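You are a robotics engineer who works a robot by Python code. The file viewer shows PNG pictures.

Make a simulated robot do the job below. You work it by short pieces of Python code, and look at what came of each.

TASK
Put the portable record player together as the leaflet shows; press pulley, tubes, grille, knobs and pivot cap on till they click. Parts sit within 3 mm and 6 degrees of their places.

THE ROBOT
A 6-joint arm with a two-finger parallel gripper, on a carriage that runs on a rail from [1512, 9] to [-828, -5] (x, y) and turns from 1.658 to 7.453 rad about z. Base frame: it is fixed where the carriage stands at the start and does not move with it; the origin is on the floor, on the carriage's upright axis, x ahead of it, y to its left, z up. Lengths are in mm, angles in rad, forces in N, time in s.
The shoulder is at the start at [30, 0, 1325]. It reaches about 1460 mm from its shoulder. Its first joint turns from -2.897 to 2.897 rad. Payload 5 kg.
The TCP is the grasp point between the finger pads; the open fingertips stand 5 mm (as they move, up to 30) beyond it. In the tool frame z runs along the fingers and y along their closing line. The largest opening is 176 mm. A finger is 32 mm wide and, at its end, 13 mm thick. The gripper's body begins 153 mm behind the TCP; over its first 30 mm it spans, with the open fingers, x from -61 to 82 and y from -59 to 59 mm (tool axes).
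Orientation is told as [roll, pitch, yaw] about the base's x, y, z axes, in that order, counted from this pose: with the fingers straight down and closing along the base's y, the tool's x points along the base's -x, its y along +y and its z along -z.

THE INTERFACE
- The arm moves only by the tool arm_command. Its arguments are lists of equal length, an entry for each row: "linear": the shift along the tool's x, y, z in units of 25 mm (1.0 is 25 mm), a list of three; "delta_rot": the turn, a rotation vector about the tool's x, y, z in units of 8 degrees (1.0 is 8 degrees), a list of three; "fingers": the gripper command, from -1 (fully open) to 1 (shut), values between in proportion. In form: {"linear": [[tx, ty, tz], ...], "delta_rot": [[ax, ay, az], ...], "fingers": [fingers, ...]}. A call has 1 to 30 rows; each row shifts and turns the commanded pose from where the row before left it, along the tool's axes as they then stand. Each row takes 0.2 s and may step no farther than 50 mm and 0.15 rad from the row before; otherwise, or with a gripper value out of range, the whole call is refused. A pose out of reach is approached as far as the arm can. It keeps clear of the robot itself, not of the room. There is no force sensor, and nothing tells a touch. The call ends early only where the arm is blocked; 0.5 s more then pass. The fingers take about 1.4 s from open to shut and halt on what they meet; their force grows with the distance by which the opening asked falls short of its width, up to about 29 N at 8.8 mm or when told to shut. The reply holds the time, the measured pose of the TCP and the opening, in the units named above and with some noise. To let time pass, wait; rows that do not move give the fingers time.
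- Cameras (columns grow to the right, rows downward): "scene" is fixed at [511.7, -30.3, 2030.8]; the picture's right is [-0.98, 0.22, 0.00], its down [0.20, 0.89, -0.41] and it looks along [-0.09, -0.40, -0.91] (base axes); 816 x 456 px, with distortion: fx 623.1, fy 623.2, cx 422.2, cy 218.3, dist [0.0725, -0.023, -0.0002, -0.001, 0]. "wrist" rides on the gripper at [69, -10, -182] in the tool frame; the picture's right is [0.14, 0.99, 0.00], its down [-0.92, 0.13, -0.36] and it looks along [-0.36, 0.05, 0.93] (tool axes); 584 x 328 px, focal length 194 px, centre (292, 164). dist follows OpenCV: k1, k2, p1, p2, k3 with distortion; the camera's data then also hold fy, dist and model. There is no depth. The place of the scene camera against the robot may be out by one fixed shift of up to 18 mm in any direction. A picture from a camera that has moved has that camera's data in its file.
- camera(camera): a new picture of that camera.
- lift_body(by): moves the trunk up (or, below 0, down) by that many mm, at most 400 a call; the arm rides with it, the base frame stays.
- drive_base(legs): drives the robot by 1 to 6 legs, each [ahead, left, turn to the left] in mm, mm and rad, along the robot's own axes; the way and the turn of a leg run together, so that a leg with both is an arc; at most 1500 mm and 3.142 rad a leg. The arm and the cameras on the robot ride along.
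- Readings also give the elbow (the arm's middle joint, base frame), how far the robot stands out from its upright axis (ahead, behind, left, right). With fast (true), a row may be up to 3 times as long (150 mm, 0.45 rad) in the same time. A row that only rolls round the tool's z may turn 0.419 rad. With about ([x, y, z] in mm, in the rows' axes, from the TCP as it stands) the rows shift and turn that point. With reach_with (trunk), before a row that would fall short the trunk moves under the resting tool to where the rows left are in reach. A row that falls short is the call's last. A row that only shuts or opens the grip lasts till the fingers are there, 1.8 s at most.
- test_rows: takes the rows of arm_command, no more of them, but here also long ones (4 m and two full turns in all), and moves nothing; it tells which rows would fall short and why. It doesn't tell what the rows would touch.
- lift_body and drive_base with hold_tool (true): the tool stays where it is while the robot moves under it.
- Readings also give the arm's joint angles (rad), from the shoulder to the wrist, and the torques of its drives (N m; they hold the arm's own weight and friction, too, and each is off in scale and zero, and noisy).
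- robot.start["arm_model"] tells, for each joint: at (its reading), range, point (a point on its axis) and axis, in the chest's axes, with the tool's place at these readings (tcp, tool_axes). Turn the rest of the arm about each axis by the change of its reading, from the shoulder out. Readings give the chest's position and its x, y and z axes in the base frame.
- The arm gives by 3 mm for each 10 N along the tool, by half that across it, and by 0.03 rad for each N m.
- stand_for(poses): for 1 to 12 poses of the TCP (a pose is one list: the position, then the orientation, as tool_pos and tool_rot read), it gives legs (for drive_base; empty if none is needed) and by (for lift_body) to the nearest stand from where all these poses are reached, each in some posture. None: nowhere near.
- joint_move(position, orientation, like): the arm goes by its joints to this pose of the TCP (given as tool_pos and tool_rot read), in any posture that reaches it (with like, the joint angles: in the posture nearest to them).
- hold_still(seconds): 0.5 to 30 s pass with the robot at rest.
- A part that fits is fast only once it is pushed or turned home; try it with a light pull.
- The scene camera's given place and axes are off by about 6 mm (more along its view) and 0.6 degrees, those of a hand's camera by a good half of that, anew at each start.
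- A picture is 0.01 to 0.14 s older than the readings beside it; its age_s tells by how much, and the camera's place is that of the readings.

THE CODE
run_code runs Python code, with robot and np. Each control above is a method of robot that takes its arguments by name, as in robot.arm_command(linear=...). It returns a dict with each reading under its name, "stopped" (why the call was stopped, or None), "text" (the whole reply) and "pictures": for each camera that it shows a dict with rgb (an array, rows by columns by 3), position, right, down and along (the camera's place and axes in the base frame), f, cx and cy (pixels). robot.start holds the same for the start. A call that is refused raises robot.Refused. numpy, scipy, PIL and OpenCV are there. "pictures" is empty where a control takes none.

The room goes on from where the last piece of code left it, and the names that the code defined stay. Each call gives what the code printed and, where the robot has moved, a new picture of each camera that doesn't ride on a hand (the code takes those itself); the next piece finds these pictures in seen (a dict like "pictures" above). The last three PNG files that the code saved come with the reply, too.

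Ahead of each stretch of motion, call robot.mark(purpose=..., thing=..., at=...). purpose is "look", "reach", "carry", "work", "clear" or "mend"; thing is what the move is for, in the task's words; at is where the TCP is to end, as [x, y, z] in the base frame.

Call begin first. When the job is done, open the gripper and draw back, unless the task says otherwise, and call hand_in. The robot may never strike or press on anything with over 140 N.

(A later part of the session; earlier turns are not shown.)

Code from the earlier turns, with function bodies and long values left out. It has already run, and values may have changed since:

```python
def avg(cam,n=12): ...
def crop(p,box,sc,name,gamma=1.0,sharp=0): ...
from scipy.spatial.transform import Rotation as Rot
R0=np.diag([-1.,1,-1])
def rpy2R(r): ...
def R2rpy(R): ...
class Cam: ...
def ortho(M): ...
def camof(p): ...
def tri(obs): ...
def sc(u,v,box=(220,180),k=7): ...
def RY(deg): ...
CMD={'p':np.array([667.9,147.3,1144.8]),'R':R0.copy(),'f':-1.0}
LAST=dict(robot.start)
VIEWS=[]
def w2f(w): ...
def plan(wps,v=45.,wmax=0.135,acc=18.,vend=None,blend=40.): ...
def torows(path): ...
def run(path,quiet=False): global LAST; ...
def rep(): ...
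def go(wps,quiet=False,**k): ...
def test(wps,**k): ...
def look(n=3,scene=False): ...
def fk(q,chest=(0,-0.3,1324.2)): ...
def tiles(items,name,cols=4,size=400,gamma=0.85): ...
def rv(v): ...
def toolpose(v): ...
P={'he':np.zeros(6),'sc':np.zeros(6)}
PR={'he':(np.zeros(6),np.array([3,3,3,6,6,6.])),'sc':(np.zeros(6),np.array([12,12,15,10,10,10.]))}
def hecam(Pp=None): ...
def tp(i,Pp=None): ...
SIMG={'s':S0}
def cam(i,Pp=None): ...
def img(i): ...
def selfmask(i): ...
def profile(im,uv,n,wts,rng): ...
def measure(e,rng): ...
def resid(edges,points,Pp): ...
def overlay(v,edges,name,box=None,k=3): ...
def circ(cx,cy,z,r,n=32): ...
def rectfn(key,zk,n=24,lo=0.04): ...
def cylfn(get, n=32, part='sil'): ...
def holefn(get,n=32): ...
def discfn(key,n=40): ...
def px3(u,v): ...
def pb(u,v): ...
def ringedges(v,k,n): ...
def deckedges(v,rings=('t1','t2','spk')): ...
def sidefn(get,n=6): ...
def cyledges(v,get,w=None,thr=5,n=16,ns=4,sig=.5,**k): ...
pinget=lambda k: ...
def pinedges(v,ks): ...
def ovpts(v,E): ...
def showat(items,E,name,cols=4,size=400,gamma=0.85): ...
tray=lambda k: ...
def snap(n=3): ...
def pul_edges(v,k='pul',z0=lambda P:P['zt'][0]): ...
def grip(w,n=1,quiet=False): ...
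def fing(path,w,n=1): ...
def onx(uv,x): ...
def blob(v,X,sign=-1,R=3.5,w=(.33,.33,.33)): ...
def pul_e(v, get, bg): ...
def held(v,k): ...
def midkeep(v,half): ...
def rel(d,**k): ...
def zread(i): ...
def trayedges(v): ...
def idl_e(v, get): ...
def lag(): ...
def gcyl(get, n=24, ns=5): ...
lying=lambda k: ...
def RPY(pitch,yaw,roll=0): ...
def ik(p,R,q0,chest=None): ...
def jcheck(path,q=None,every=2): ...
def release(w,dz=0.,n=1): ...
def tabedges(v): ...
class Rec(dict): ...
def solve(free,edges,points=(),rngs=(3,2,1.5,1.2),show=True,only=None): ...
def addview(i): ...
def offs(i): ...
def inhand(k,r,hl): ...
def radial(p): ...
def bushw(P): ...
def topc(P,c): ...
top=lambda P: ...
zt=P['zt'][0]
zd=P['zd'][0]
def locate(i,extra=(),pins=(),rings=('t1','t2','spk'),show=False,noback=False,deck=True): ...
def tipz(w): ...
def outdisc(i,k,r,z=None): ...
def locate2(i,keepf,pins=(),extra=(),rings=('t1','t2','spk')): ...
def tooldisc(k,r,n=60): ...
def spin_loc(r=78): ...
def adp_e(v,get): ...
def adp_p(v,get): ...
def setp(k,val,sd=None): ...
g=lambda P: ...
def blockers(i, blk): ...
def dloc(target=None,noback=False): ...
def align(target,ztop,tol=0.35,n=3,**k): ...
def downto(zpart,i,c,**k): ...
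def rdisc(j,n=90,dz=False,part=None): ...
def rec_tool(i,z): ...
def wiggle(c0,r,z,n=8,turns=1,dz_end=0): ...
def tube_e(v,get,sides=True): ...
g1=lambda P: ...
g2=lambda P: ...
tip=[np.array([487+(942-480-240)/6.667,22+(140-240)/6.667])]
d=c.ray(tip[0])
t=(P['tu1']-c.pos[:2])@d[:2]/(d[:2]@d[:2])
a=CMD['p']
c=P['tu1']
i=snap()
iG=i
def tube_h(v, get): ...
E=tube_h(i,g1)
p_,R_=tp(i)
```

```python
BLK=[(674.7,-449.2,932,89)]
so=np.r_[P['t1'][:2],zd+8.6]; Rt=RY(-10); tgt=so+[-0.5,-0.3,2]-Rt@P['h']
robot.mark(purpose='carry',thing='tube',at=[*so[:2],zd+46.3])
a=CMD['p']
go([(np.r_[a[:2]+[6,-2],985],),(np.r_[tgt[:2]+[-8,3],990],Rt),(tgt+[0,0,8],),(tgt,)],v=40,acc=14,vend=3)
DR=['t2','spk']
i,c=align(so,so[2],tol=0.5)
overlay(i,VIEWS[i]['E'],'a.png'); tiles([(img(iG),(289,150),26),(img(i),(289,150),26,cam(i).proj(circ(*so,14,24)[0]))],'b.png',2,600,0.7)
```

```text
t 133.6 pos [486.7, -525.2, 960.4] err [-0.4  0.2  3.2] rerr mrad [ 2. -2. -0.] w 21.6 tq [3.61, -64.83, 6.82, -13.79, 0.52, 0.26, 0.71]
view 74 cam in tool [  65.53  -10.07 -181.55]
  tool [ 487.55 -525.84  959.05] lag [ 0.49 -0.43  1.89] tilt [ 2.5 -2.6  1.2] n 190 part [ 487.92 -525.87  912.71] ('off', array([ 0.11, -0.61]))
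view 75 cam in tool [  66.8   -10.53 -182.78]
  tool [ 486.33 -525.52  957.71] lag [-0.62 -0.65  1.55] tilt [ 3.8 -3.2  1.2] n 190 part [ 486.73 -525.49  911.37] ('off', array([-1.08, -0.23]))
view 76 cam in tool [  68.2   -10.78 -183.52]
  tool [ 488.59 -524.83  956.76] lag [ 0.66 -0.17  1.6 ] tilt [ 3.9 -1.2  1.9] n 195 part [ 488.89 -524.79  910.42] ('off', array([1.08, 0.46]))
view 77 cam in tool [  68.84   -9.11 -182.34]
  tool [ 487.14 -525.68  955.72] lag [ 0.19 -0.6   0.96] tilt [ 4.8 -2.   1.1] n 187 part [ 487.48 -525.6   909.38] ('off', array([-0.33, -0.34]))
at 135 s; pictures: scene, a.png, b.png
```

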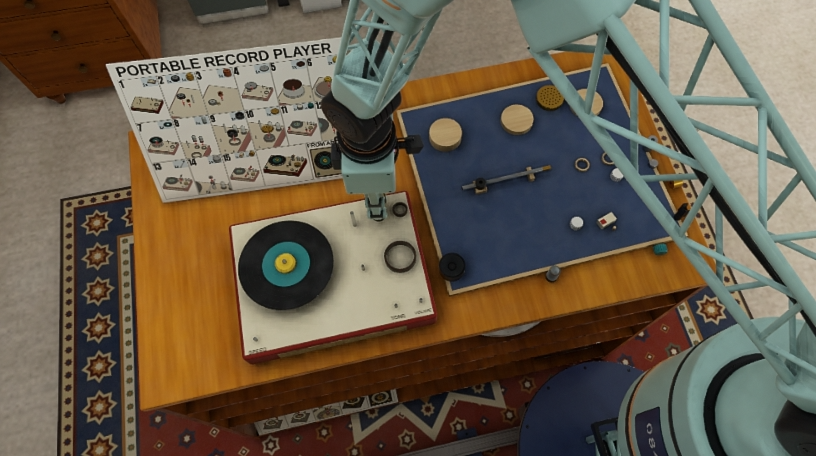

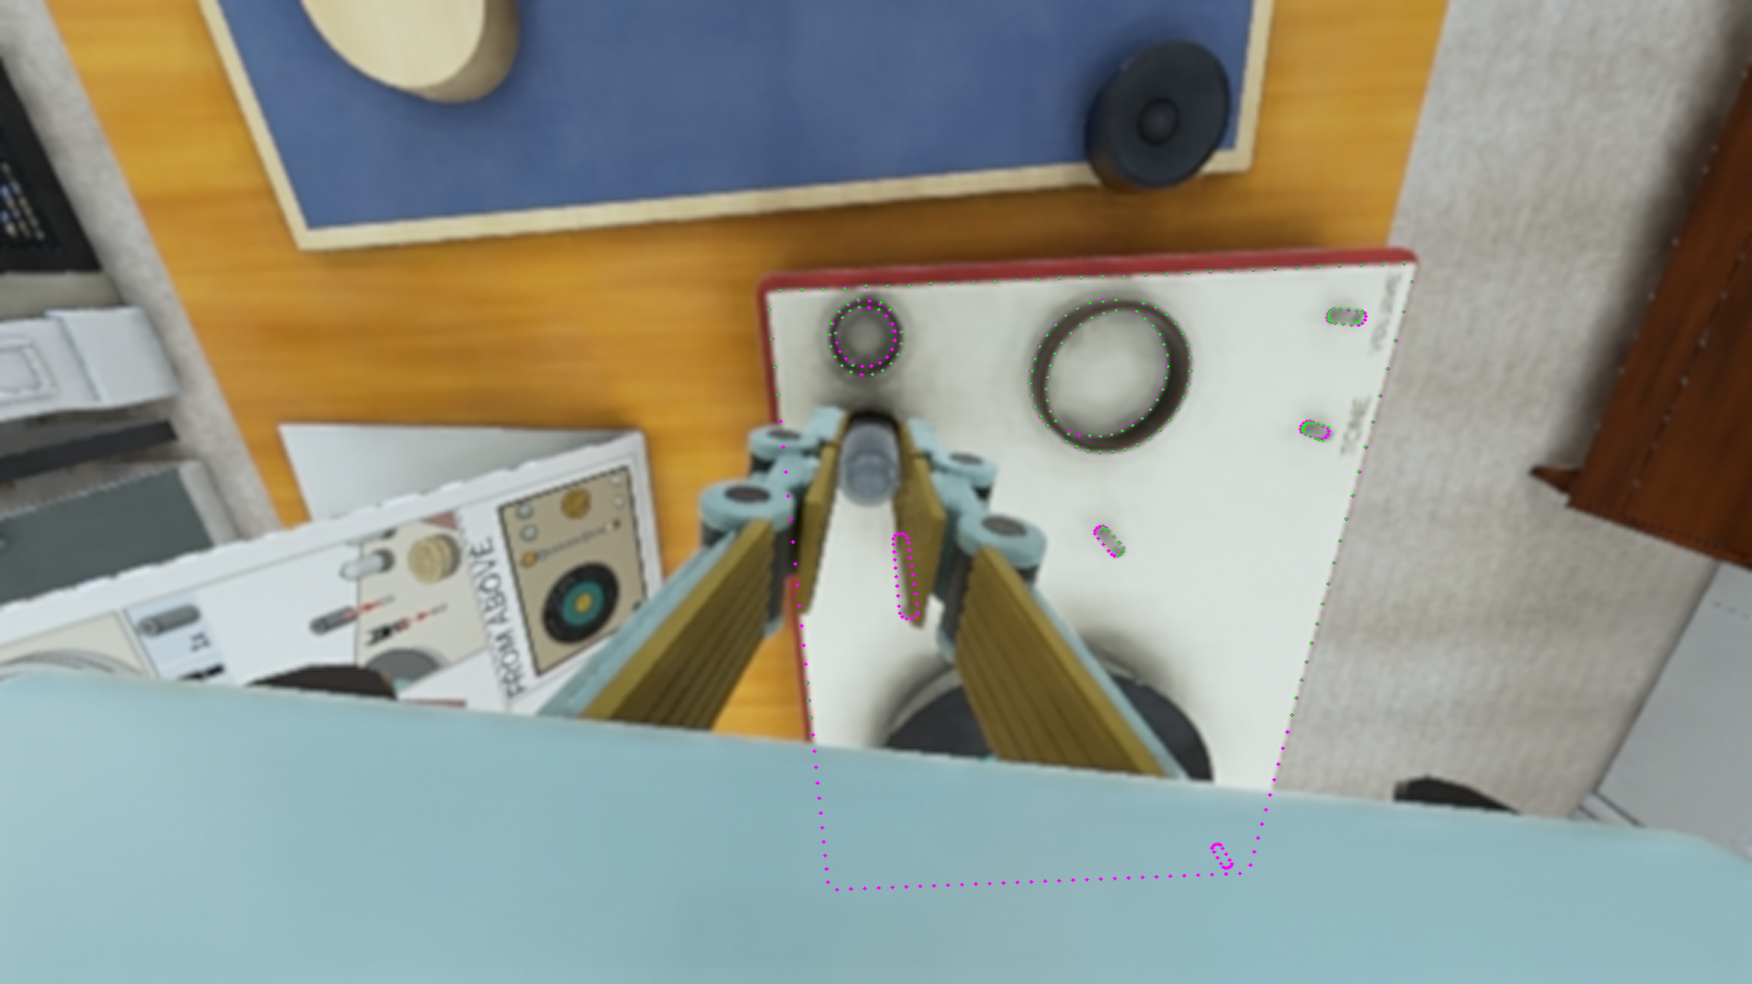

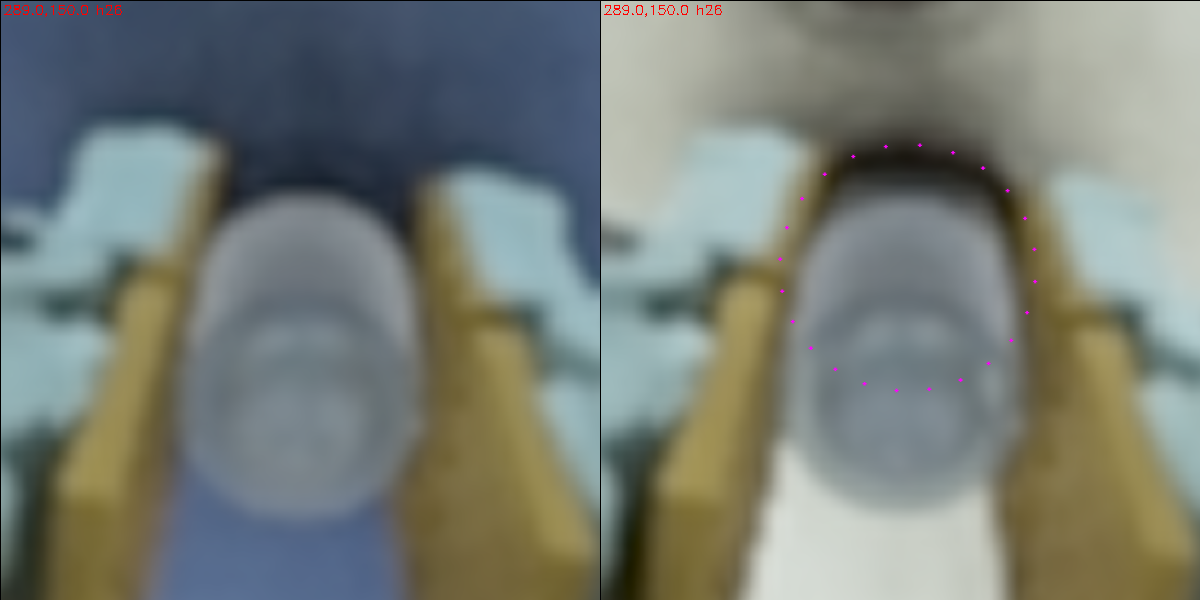

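```python
robot.mark(purpose='work',thing='tube',at=[*so[:2],zd+46.3])
def tq(): print('   tq',LAST['joint torques'])
rel([0.2,0.2,-4.5],v=2.5,acc=3,vend=2.5,quiet=True); i,c=dloc(so); tq()
for k in range(3):
    if offs(i)[2]>3 and c[2]>906: break
    rel([0,0,-3.5],v=2,acc=3,vend=2,quiet=True); i,c=dloc(so); tq()
tiles([(img(j),(289,155),20) for j in range(77,i+1)],'b.png',5,380,0.7)
```

```text
view 78 cam in tool [  67.87  -10.93 -180.92]
  tool [ 487.27 -524.73  950.18] lag [ 0.12  0.15 -0.08] tilt [ 3.7 -1.2  1.3] n 193 part [ 487.58 -524.7   903.83] ('off', array([-0.23,  0.55]))
   tq [5.14, -63.22, 7.14, -12.29, 0.46, 0.14, 0.71]
view 79 cam in tool [  68.1   -10.4  -182.14]
  tool [ 486.94 -525.05  946.94] lag [-0.21 -0.17  0.18] tilt [ 4.9 -2.3  1.1] n 181 part [ 487.3  -524.97  900.6 ] ('off', array([-0.51,  0.29]))
   tq [4.65, -64.51, 7.5, -12.79, 0.57, -0.05, 0.53]
view 80 cam in tool [  68.79  -10.09 -181.2 ]
  tool [ 487.34 -524.93  946.26] lag [ 0.19 -0.05  3.01] tilt [ 0.7 -1.2  2.2] n 189 part [ 487.64 -525.04  899.92] ('off', array([-0.16,  0.22]))
   tq [2.46, -58.59, 6.61, -10.91, -0.36, -0.02, 1.52]
view 81 cam in tool [  68.67  -10.12 -181.26]
  tool [ 487.24 -524.93  946.16] lag [ 0.09 -0.06  6.41] tilt [ 2.8 -3.   1.6] n 191 part [ 487.62 -524.95  899.82] ('off', array([-0.18,  0.31]))
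   tq [2.64, -51.6, 6.56, -10.7, -0.15, -0.22, 1.15]
at 138 s; pictures: scene, b.png
```

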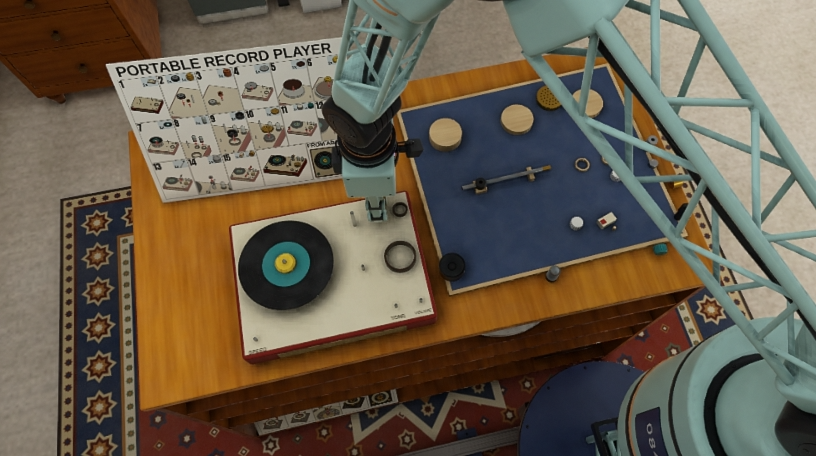

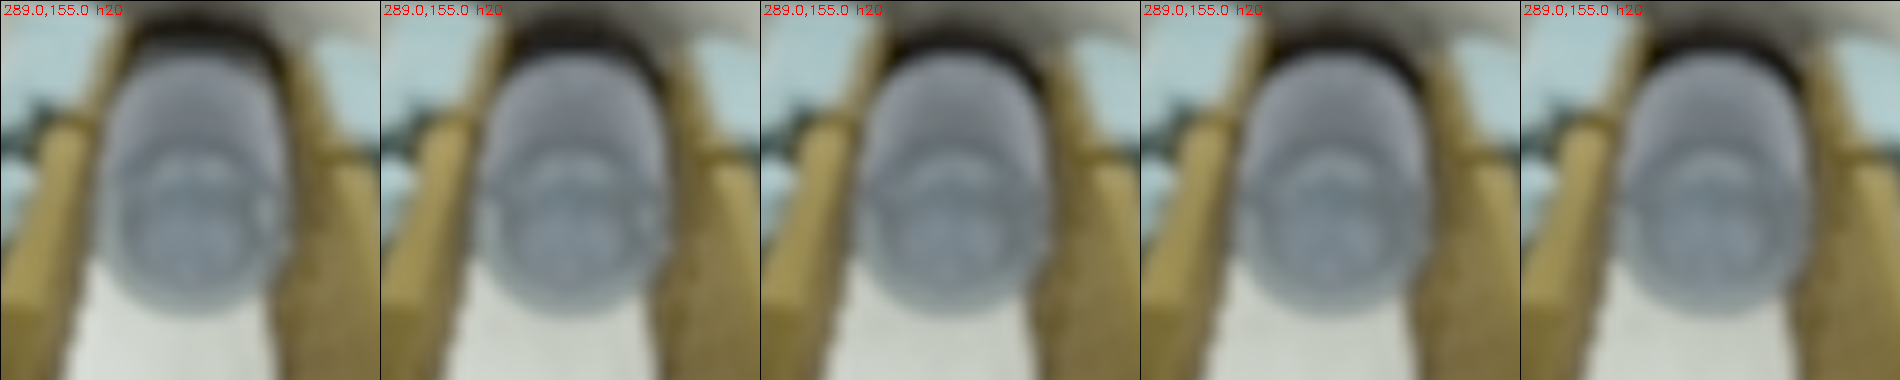

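```python
rel([0,0,-3.5],v=2,acc=3,vend=2,quiet=True); i,c=dloc(so); tq(); z0=tp(i)[0][2]
go([(np.r_[CMD['p'][:2],z0+1.8],)],v=6,acc=4,vend=1.5,quiet=True); i,c=dloc(so); tq()
tiles([(img(j),(289,155),20) for j in range(81,i+1)],'b.png',3,380,0.7)
```

```text
view 82 cam in tool [  68.65  -10.31 -181.2 ]
  tool [ 487.34 -524.94  946.33] lag [ 0.19 -0.06 10.07] tilt [ 1.6 -1.2  1.6] n 191 part [ 487.64 -525.01  899.98] ('off', array([-0.17,  0.25]))
   tq [4.01, -45.66, 6.28, -10.14, 0.64, -0.73, 0.34]
view 83 cam in tool [  68.47  -10.18 -181.3 ]
  tool [ 487.31 -524.87  946.32] lag [ 0.16  0.01 -1.81] tilt [ 0.9 -0.9  1.4] n 193 part [ 487.6  -524.97  899.98] ('off', array([-0.21,  0.29]))
   tq [4.62, -68.01, 6.04, -12.0, 0.79, 0.42, 0.41]
at 139 s; pictures: scene, b.png
```

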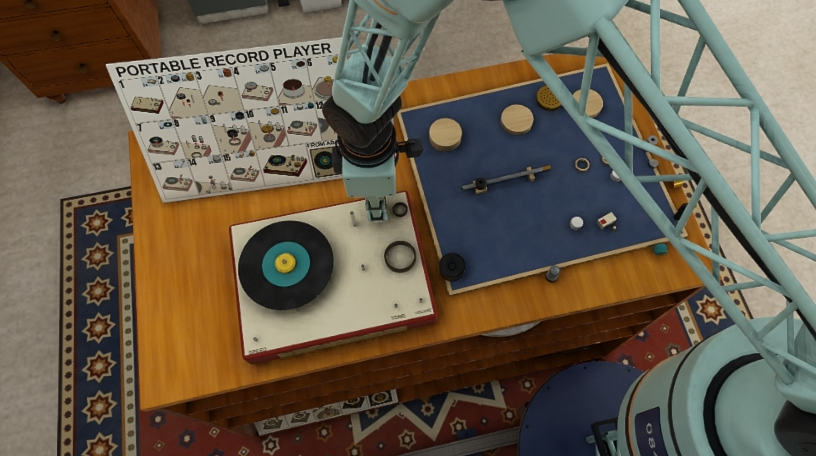

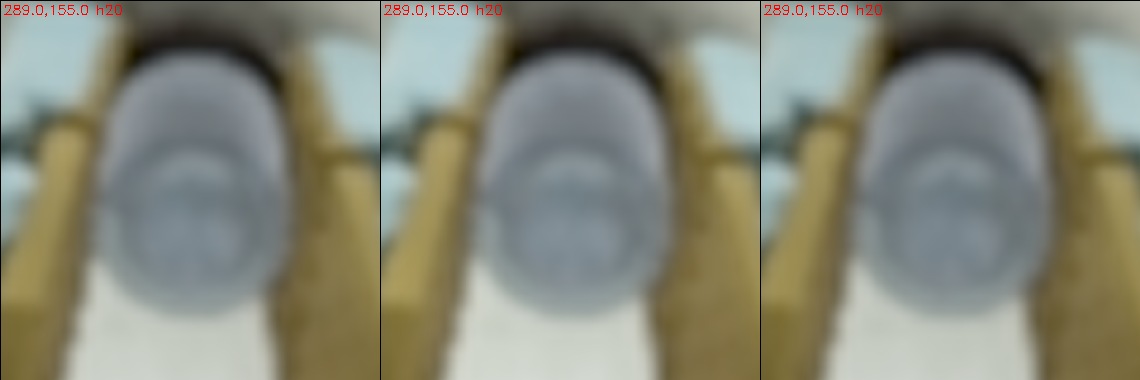

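```python
def letgo(w,z):
    a=np.r_[CMD['p'][:2],z]; wr=LAST['width']
    run([(a,CMD['R'],w2f(max(0,wr-9))),(a,CMD['R'],w2f(w)),(a,CMD['R'],w2f(w))],quiet=True)
robot.mark(purpose='clear',thing='tube',at=[*so[:2],1000]); letgo(36,946.2)
robot.mark(purpose='reach',thing='tube',at=[*P['tu2'],885])
a=CMD['p']; c=P['tu2']
go([(np.r_[a[:2],1012],None,38),([300,-415,1000],RY(-10),40),(np.r_[c+[6,-4],965],RY(-10),40),(np.r_[c,928],)],blend=20,vend=6)
i=snap(); E=locate(i,extra=trayedges(i)+tabedges(i)); iH=i; print(LAST['joint angles'])
old=P['tu2'].copy(); E=tube_e(i,g2); solve(['tu2'],E,rngs=(2,1.5,1.2)); print(old,P['tu2']-tp(i)[0][:2])
showat([(i,g2(P)+[0,0,25],26)],E,'b.png',1,600,0.7)
```

```text
t 142.7 pos [243.1, -384.2, 983.9] err [ 66.  -38.2  55.9] rerr mrad [-1. -3.  2.] w 39.8 tq [3.65, -48.51, 6.48, -2.69, -0.16, -0.1, 0.91]
view 84 cam in tool [  68.14  -11.29 -181.61]
tool [ 243.14 -384.86  984.14] -cmd [ 66.06 -38.83  56.14] tilt mrad [-1.2 -3.2  2. ] n 77
[1.068, 0.709, 0.0, 2.566, -0.021, -0.134, -0.874]
n 26 med|r| 0.3
  tu2 [ 176.63 -346.19] +- [0.18 0.32]
[ 177.08 -346.03] [-66.51  38.66]
at 143 s; pictures: scene, b.png
```

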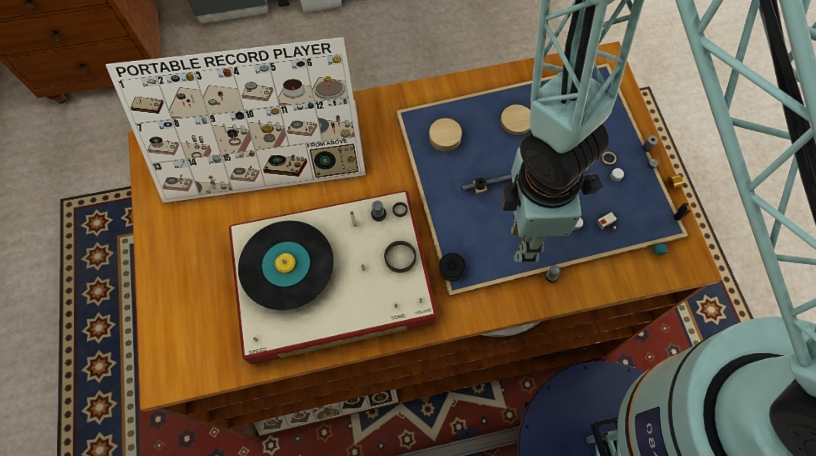

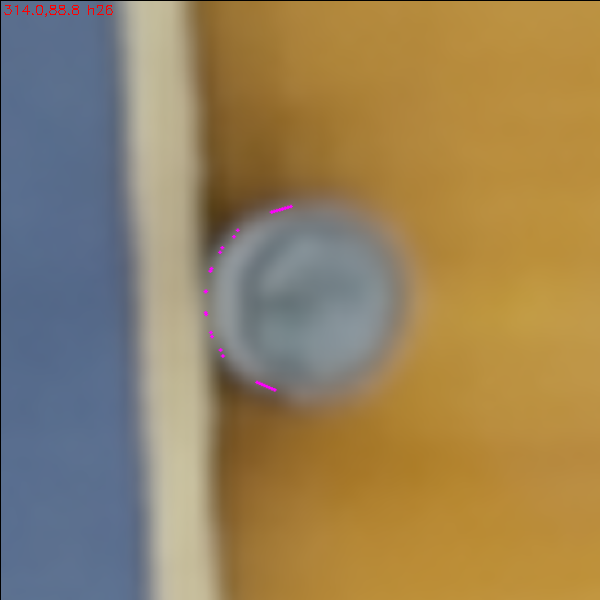

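```python
print(LAST['text'])
CMD['p']=np.array([243.0,-384.3,983.6]); 
def wristd(p,R): 
    w=p-R[:,2]*333; return np.linalg.norm(w-np.array(LAST['chest position'])-[30,0,0])
print(wristd(CMD['p'],CMD['R']))
Rg=RPY(13,radial(P['tu2'])); hT=np.array([0,0,30.]); tips=np.r_[P['tu2'],839.5+19]; pg=tips-Rg@hT; hv=pg+[0,0,42]
wp=[([232,-392,975],RPY(7,-40)),(hv+[4,-6,18],RPY(13,-62)),(hv,Rg)]
path=plan(wp,blend=20,vend=6); jcheck(path,every=1); print([round(wristd(p,R)) for p,R,f in path]); print(robot.test_rows(**torows(path))['text'])
```

```text
t: 142.7
tool_pos: [243.1, -384.2, 983.9]
tool_rot: [0.0, -0.003, -0.173]
width: 39.8
joint angles: [1.068, 0.709, 0.0, 2.566, -0.021, -0.134, -0.874]
joint torques: [3.65, -48.51, 6.48, -2.69, -0.16, -0.1, 0.91]
elbow: [254.1, -400.5, 1786.9]
out of reach, approached as far as the arm can: row 10 (row 10: joint 3 at its end (1 is at the shoulder); short by 43.0 mm and 0.0 rad)
joints allow a turn about the tool's z of: [3.84, -2.094]
trunk travel left (down, up): [-292.0, 58.0]
robot x, y, heading: [-1.1, -5.5, 0.003]
stands out: [1742.0, 1059.0, 307.0, 497.0]
chest position: [-0.1, -0.2, 1325.2]
chest axes: [[1.0, 0.0, 0.0], [0.0, 1.0, 0.0001], [0.0, -0.0001, 1.0]]
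439.33857103605186
0 [ 242. -385.  983.] [ 1.06  0.71  2.56  0.05 -0.12 -0.89] step 0.07 LIMIT 
1 [ 240. -386.  981.] [ 1.06  0.71  2.55  0.18 -0.09 -0.93] step 0.14 LIMIT 
2 [ 237. -388.  979.] [ 1.06  0.72  2.53  0.55 -0.06 -1.16] step 0.37  
3 [ 235. -390.  977.] [ 1.06  0.73  2.5   1.48 -0.04 -1.97] step 0.93  
4 [ 230. -390.  974.] [ 1.06  0.73  2.49  2.26 -0.06 -2.62] step 0.78  
5 [ 215. -380.  966.] [ 1.09  0.76  2.49  2.51 -0.06 -2.77] step 0.24  
6 [ 199. -369.  956.] [ 1.12  0.78  2.5   2.69 -0.06 -2.85] step 0.18  
7 [ 184. -359.  946.] [ 1.15  0.81  2.51  2.87 -0.06 -2.94] step 0.18 LIMIT 
8 [ 180. -354.  933.] [ 1.17  0.84  2.51  2.97 -0.02 -2.98] step 0.10 LIMIT 
9 [ 179. -352.  930.] [ 1.17  0.84  2.52  3.15 -0.01 -3.15] step 0.18 LIMIT 
[442, 449, 459, 469, 477, 475, 471, 468, 464, 463]
would fall short: row 9 (row 9: joint 4 at its end (1 is at the shoulder); short by 8.0 mm and 0.035 rad; another posture of the arm reaches the last pose; with reach_with the robot looks for a place from which the rows are in reach)
at 143 s; pictures: scene
```

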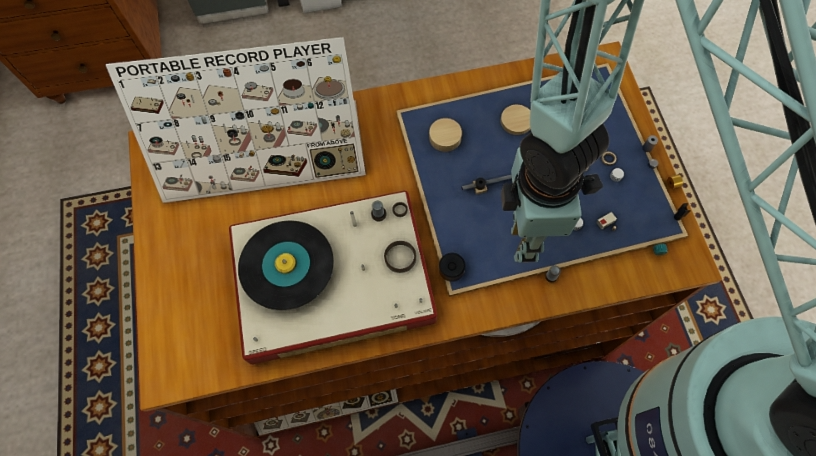

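```python
def RAD(p,pitch,psi=0.): return Rot.from_euler('z',radial(p),degrees=True).as_matrix()@Rot.from_euler('y',pitch,degrees=True).as_matrix()@Rot.from_euler('z',psi,degrees=True).as_matrix()@R0
Rg=RAD(P['tu2'],17); pg=tips-Rg@hT; hv=pg+[0,0,42]
a=CMD['p'].copy(); psi0=-10-radial(a); wp=[]
for s in np.linspace(0,1,7)[1:]:
    p=a*(1-s)+(hv+[0,0,14])*s; p[:2]+=np.array([0.45,-0.9])*14*np.sin(np.pi*s); wp.append((p,RAD(p,17*s**0.8,psi0*(1-s))))
wp.append((hv,Rg))
path=plan(wp,blend=20,vend=6,acc=25); jcheck(path,every=1); print([round(wristd(p,R)) for p,R,f in path]); t=robot.test_rows(**torows(path))['text']; print(t)
if 'every row' in t:
    r=run(path); print(r['joint angles'])
    i=snap(); E=locate(i,extra=trayedges(i)+tabedges(i)); iH=i
    setp('tu2',[176.9,-346.1],[.5,.5]); E=tube_e(i,g2); solve(['tu2'],E,rngs=(2,1.5,1.2))
    showat([(i,g2(P)+[0,0,25],26)],E,'b.png',1,600,0.7)
```

```text
0 [ 241. -385.  981.] [ 1.07  0.71  2.55  0.01 -0.1  -0.85] step 0.03 LIMIT 
1 [ 235. -385.  976.] [ 1.08  0.73  2.52  0.01 -0.03 -0.74] step 0.11  
2 [ 229. -385.  971.] [ 1.09  0.74  2.5  -0.02  0.02 -0.6 ] step 0.14  
3 [ 222. -383.  966.] [ 1.11  0.75  2.48 -0.01  0.06 -0.5 ] step 0.11  
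4 [ 214. -380.  961.] [ 1.12  0.77  2.47 -0.01  0.09 -0.39] step 0.11  
5 [ 205. -374.  956.] [ 1.13  0.78  2.46 -0.    0.11 -0.28] step 0.11  
6 [ 195. -367.  951.] [ 1.15  0.8   2.46 -0.    0.13 -0.17] step 0.11  
7 [ 185. -359.  946.] [ 1.16  0.82  2.47 -0.    0.14 -0.05] step 0.11  
8 [ 180. -354.  935.] [ 1.17  0.84  2.46  0.    0.13 -0.  ] step 0.05  
9 [ 180. -354.  929.] [ 1.17  0.85  2.46  0.    0.12 -0.  ] step 0.01  
[446, 461, 472, 479, 485, 487, 488, 487, 487, 488]
every row is in reach
t 145.1 pos [182.7, -354.9, 929.6] err [ 2.7 -0.6  0.4] rerr mrad [ 2.  6. -2.] w 39.8 tq [2.5, -54.56, 6.24, -0.7, 0.23, 0.84, 0.57]
[1.164, 0.85, 0.0, 2.457, -0.007, 0.136, 0.016]
view 85 cam in tool [  68.63   -9.54 -183.98]
tool [ 183.03 -354.64  930.17] -cmd [ 2.98 -0.37  0.98] tilt mrad [ 2.7  4.4 -2. ] n 126
n 0 med|r| None
  tu2 [ 176.9 -346.1] +- [0.5 0.5]
at 145 s; pictures: scene, b.png
```

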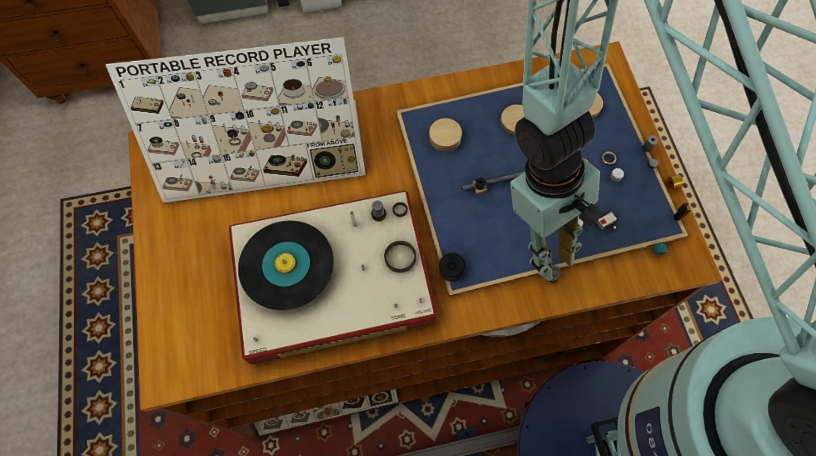

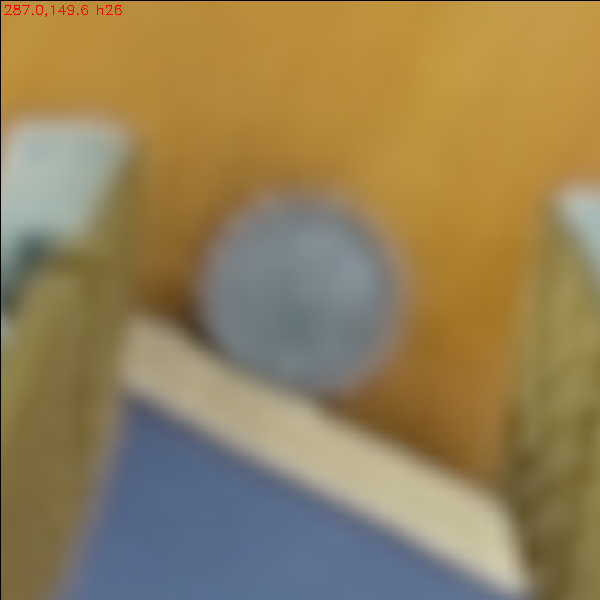

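```python
CMD['p']=CMD['p']+[2.0,-0.3,0.]   # re-base after the short row
run(fing(plan([(pg+[-0.6,0.1,30],),(pg+[-0.6,0.1,-0.6],)],v=14,acc=8,vend=4,blend=5),0))
i=snap(); E=locate(i,extra=trayedges(i)+tabedges(i)); iG=i
def tube_top(v,get): return [dict(v=v,fn=cylfn(lambda P:(*get(P)[:2],0,get(P)[2]+40,P['tus'][2]),32,'top'),w=None,thr=5,nomask=True,keep=midkeep(v,8))]
setp('ztb',[839.5]); E=tube_top(i,g2); setp('tu2',P['tu2'],[1,1]); solve(['tu2'],E,rngs=(2,1.2))
p_,R_=tp(i); setp('h',R_.T@(g2(P)-p_)); print(P['h']); P['h'][1]=-0.1
showat([(i,g2(P)+[0,0,25],26)],E,'b.png',1,600,0.7)
so=np.r_[P['t2'][:2],zd+8.6]; Rt=RPY(17,-3); tgt=so+[-0.3,0,2.5]-Rt@P['h']; a=CMD['p'].copy()
wp=[(a+[3,-8,60],RAD(a+[3,-8,60],17))]
for p,ps in (([240,-420,985],0),([320,-475,995],0)): wp.append((np.array(p,float),RAD(p,17,ps)))
wp+=[(np.r_[tgt[:2]+[-25,4],995],RPY(17,-15)),(tgt+[0,0,14],Rt),(tgt,Rt)]
path=plan(wp,blend=25,vend=3,acc=14); jcheck(path,every=1); print(robot.test_rows(**torows(path))['text'])
```

```text
t 147.1 pos [179.1, -354.3, 888.6] err [-0.3 -0.1  2. ] rerr mrad [-0.  4. -2.] w 21.6 tq [4.29, -54.31, 7.29, 0.33, 0.36, 0.94, 0.42]
view 86 cam in tool [  67.67   -8.81 -182.86]
tool [ 180.08 -353.83  888.76] -cmd [0.63 0.34 2.17] tilt mrad [ 1.1  2.5 -1.4] n 92
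n 16 med|r| 0.53
  tu2 [ 176.42 -345.62] +- [0.32 0.19]
[-5.9  -0.09 49.72]
0 [ 180. -356.  897.] [ 1.17  0.92  2.45 -0.    0.07  0.  ] step 0.05  
1 [ 181. -359.  921.] [ 1.17  0.87  2.45 -0.    0.12  0.  ] step 0.05  
2 [ 190. -370.  950.] [ 1.16  0.81  2.43  0.    0.2  -0.  ] step 0.08  
3 [ 216. -396.  969.] [ 1.13  0.78  2.36  0.    0.3  -0.  ] step 0.10  
4 [ 245. -423.  984.] [1.1  0.76 2.28 0.   0.4  0.  ] step 0.09  
5 [ 279. -447.  990.] [1.06 0.76 2.2  0.   0.47 0.  ] step 0.08  
6 [ 313. -470.  994.] [1.03 0.78 2.12 0.   0.54 0.  ] step 0.08  
7 [ 335. -481.  995.] [ 0.99  0.79  2.07 -0.04  0.58 -0.04] step 0.05  
8 [ 353. -489.  995.] [ 0.96  0.8   2.04 -0.09  0.6  -0.09] step 0.05  
9 [ 371. -497.  995.] [ 0.93  0.81  2.   -0.13  0.63 -0.15] step 0.06  
10 [ 389. -505.  995.] [ 0.9   0.81  1.97 -0.17  0.64 -0.21] step 0.06  
11 [ 408. -513.  995.] [ 0.87  0.82  1.94 -0.21  0.66 -0.27] step 0.06  
12 [ 426. -520.  994.] [ 0.84  0.83  1.91 -0.25  0.67 -0.34] step 0.07  
13 [ 441. -524.  985.] [ 0.82  0.85  1.9  -0.3   0.65 -0.4 ] step 0.06  
14 [ 452. -526.  976.] [ 0.8   0.86  1.89 -0.33  0.64 -0.44] step 0.04  
15 [ 454. -526.  963.] [ 0.79  0.88  1.89 -0.35  0.62 -0.44] step 0.02  
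16 [ 454. -526.  961.] [ 0.79  0.89  1.89 -0.35  0.62 -0.43] step 0.00  
every row is in reach
at 147 s; pictures: scene, b.png
```

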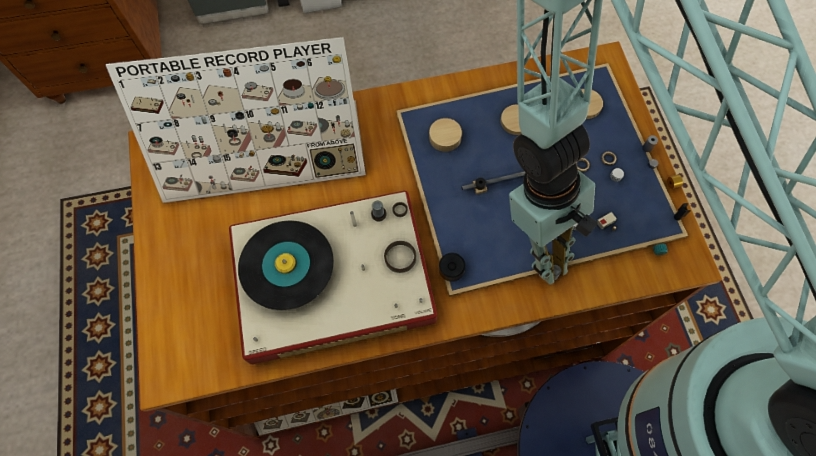

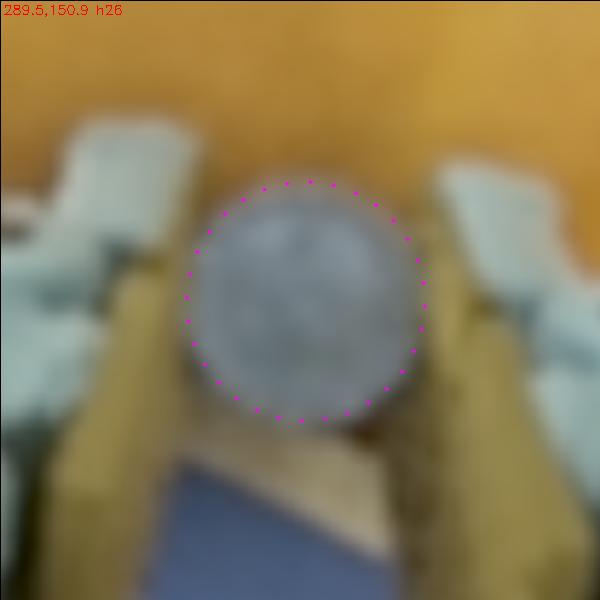

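```python
robot.mark(purpose='carry',thing='tube',at=(tgt-[0,0,11]).tolist())
run(path)
BLK=[(674.7,-449.2,932,89),(*P['t1'][:2],955,14)]; DR=['spk']
i,c=dloc(so)
E=tube_top(i,held(i,'h')); old=P['h'].copy(); PR['h']=(old,np.array([2,.3,.1])); solve(['h'],E,rngs=(2,1.2)); print(held(i,'h')(P)-so); P['h']=(P['h']+old)/2
overlay(i,VIEWS[i]['E']+E,'a.png'); tiles([(img(iG),(289,150),26),(img(i),(289,150),26,cam(i).proj(circ(*so,14,24)[0]))],'b.png',2,600,0.7)
```

```text
t 150.8 pos [452.9, -526.8, 961.7] err [-0.7 -1.   1.1] rerr mrad [ 5. -4. -5.] w 21.6 tq [3.28, -68.01, 6.35, -14.66, 0.27, 1.0, 0.45]
view 87 cam in tool [  68.06   -9.51 -182.26]
  tool [ 453.14 -526.93  961.18] lag [-0.45 -1.1   0.58] tilt [ 6.4 -3.6 -5.3] n 136 part [ 444.43 -526.2   911.87] ('off', array([-0.57, -0.74]))
n 13 med|r| 0.74
  h [-6.35 -0.03 49.72] +- [0.22 0.24 0.1 ]
[-0.13 -0.69  2.92]
at 151 s; pictures: scene, a.png, b.png
```

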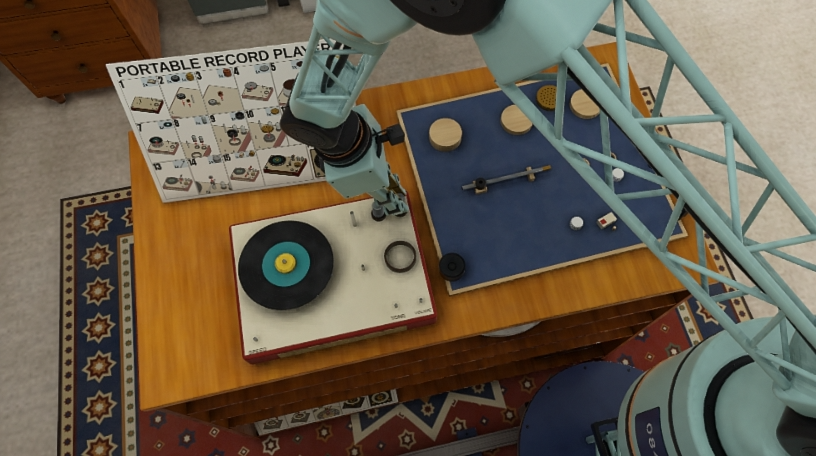

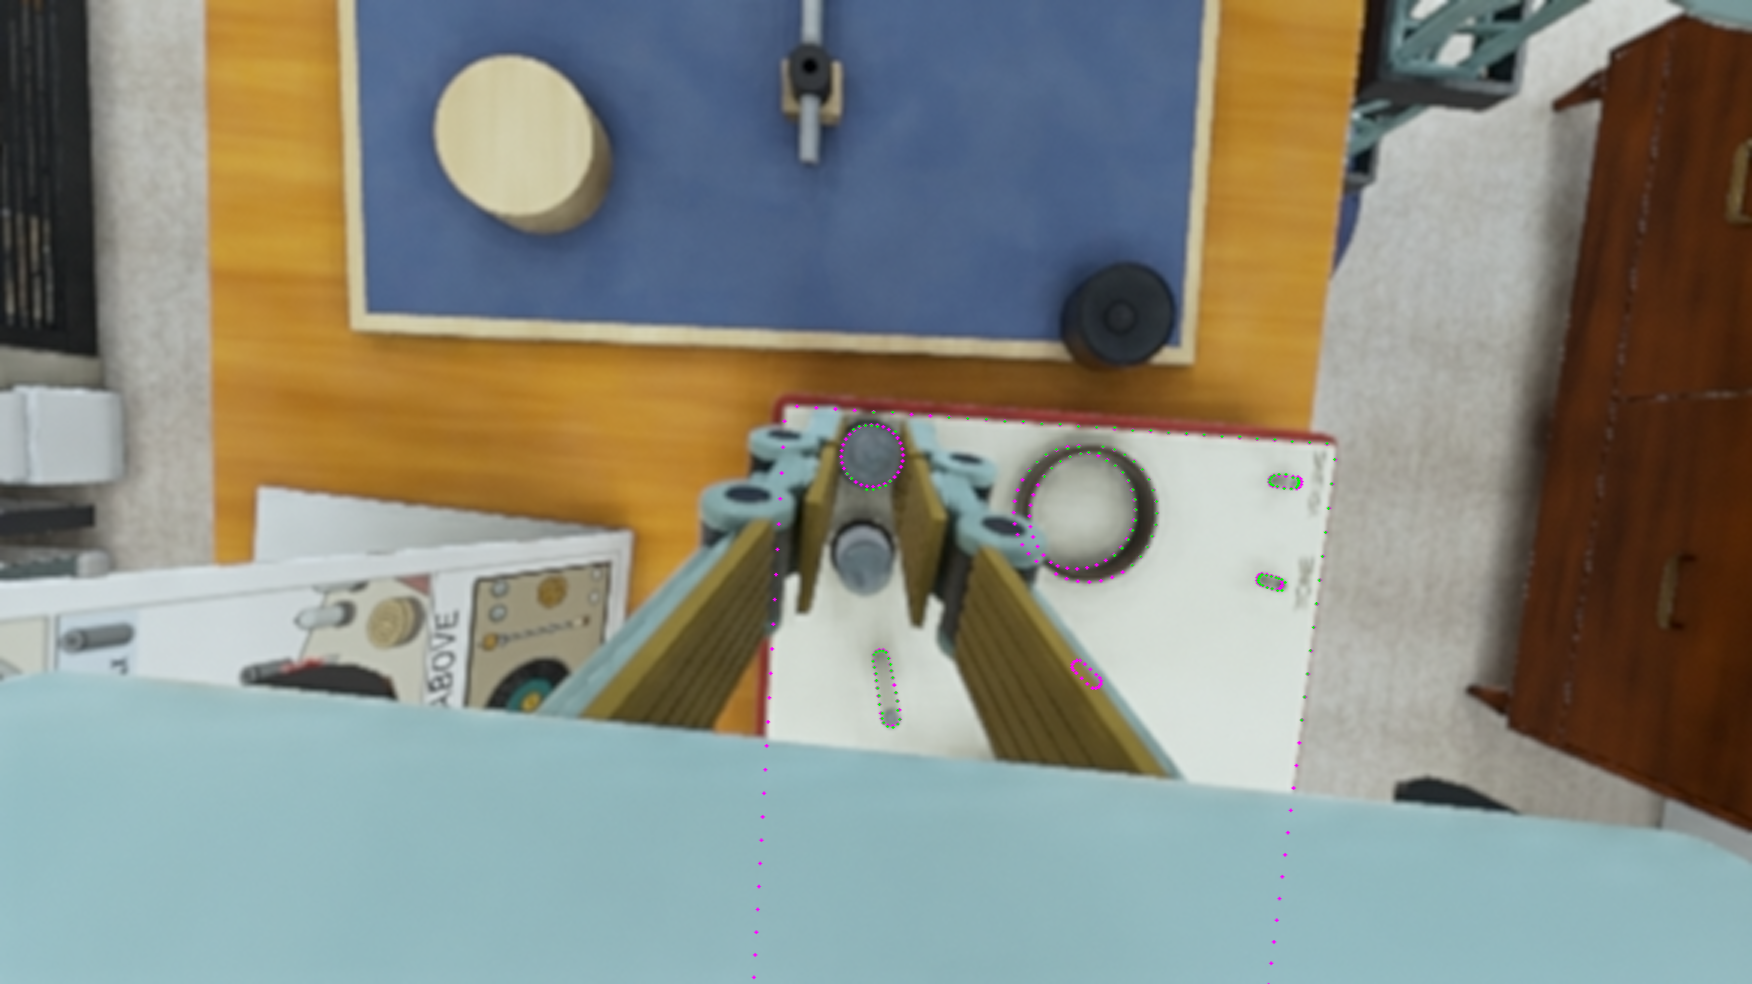

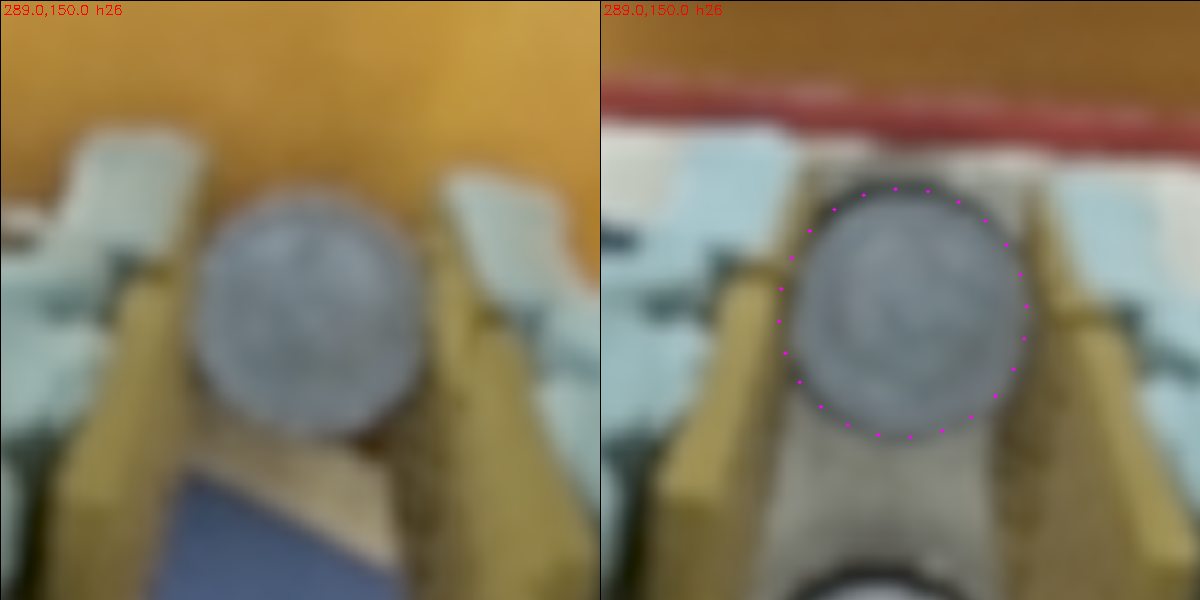

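```python
def press_test(target,zseat,i,c,over=10.,pull=1.9,**k):
    ztcp=zseat+(tp(i)[0][2]-c[2])
    go([(np.r_[CMD['p'][:2],ztcp-over],)],v=3.5,acc=3,vend=2,quiet=True); i,c=dloc(target,**k); tq(); z0=tp(i)[0][2]; zc=c[2]
    if zc>zseat+2.2: print('NOT SEATED'); return i,c,False
    go([(np.r_[CMD['p'][:2],z0+pull],)],v=6,acc=4,vend=1.5,quiet=True); i,c=dloc(target,**k); tq()
    ok=tp(i)[0][2]-z0<0.7; print('HOLDS' if ok else 'CAME UP',tp(i)[0][2]-z0); return i,c,ok
robot.mark(purpose='work',thing='tube',at=(tgt-[0,0,11]).tolist())
go([(CMD['p']+[0.3,0.6,-2],),(CMD['p']+[0.3,0.6,-7],)],v=2.5,acc=3,vend=2.5,blend=0.5,quiet=True); i,c=dloc(so); tq()
if c[2]<906.5: i,c,ok=press_test(so,zd,i,c)
```

```text
view 88 cam in tool [  68.79   -9.68 -180.89]
  tool [ 453.39 -527.05  954.16] lag [-0.51 -1.82  0.57] tilt [ 7.  -2.9 -6.1] n 125 part [ 444.86 -526.27  904.8 ] ('off', array([-0.14, -0.8 ]))
   tq [2.83, -66.37, 7.11, -13.32, 0.15, 0.86, 0.75]
view 89 cam in tool [  69.49   -9.62 -180.93]
  tool [ 453.66 -526.16  950.47] lag [-0.23 -0.93 10.89] tilt [ 9.8  8.7 -7.7] n 129 part [ 444.57 -525.23  901.22] ('off', array([-0.44,  0.24]))
   tq [2.31, -46.86, 5.86, -14.0, 0.75, -3.08, 0.64]
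view 90 cam in tool [  68.92  -10.43 -182.04]
  tool [ 453.4  -526.13  950.56] lag [-0.49 -0.9  -1.82] tilt [ 9.3  1.3 -6.9] n 128 part [ 444.68 -525.23  901.24] ('off', array([-0.33,  0.24]))
   tq [5.19, -73.21, 6.38, -17.52, -0.46, 0.82, 0.81]
HOLDS 0.08350553536183725
at 154 s; pictures: scene
```

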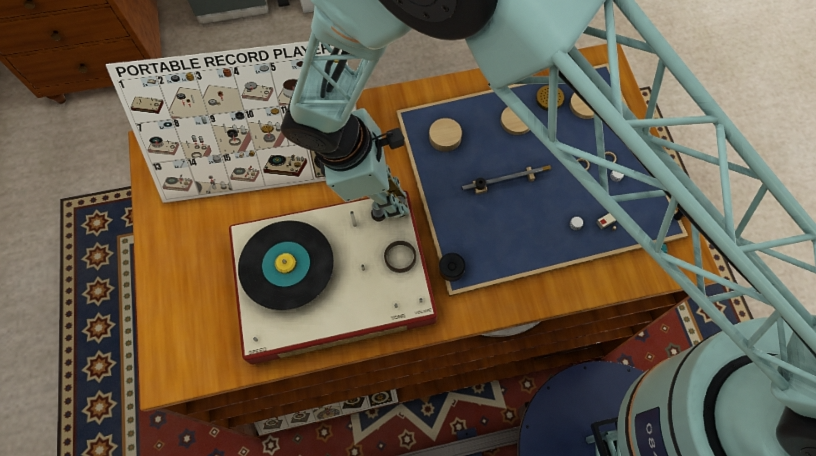

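```python
robot.mark(purpose='clear',thing='tube',at=[454,-526,1010]); letgo(34,950.4)
setp('spkr',[366.8,-401,23,25.8]); E=[]
for v in('s',2,4,29,77,87):
    E+=cyledges(v,tray('spkr'),w=(-.2,-.3,-.5),thr=6,n=40,nomask=True)
    E.append(dict(v=v,fn=cylfn(tray('spkr'),40,'near'),w=None,thr=3,nomask=True))
solve(['spkr'],E,rngs=(2.5,2,1.5,1.2))
showat([(v,[*P['spkr'][:2],zt+12],34) for v in(2,4,29,77,87,36)],E,'a.png',3,500,0.45)
SIMG['s6']=SIMG['s5']
print(tri([(cam('s5'),np.array([549.5,96.8]))]*1+[(cam(49),np.array([243,67.]))]))
tiles([(img('s5'),(549.5,97),20),(img(49),(243,80),36),(img(62),(276,225),30),(img(48),(247,80),36)],'b.png',4,450,0.7)
```

```text
n 309 med|r| 0.27
  spkr [ 366.94 -400.79   23.63   25.58] +- [0.06 0.06 0.16 0.04]
(array([  60.21, -745.74,  854.33]), [array([0.09, 0.04]), array([-0.11,  0.21])])
at 155 s; pictures: scene, a.png, b.png
```

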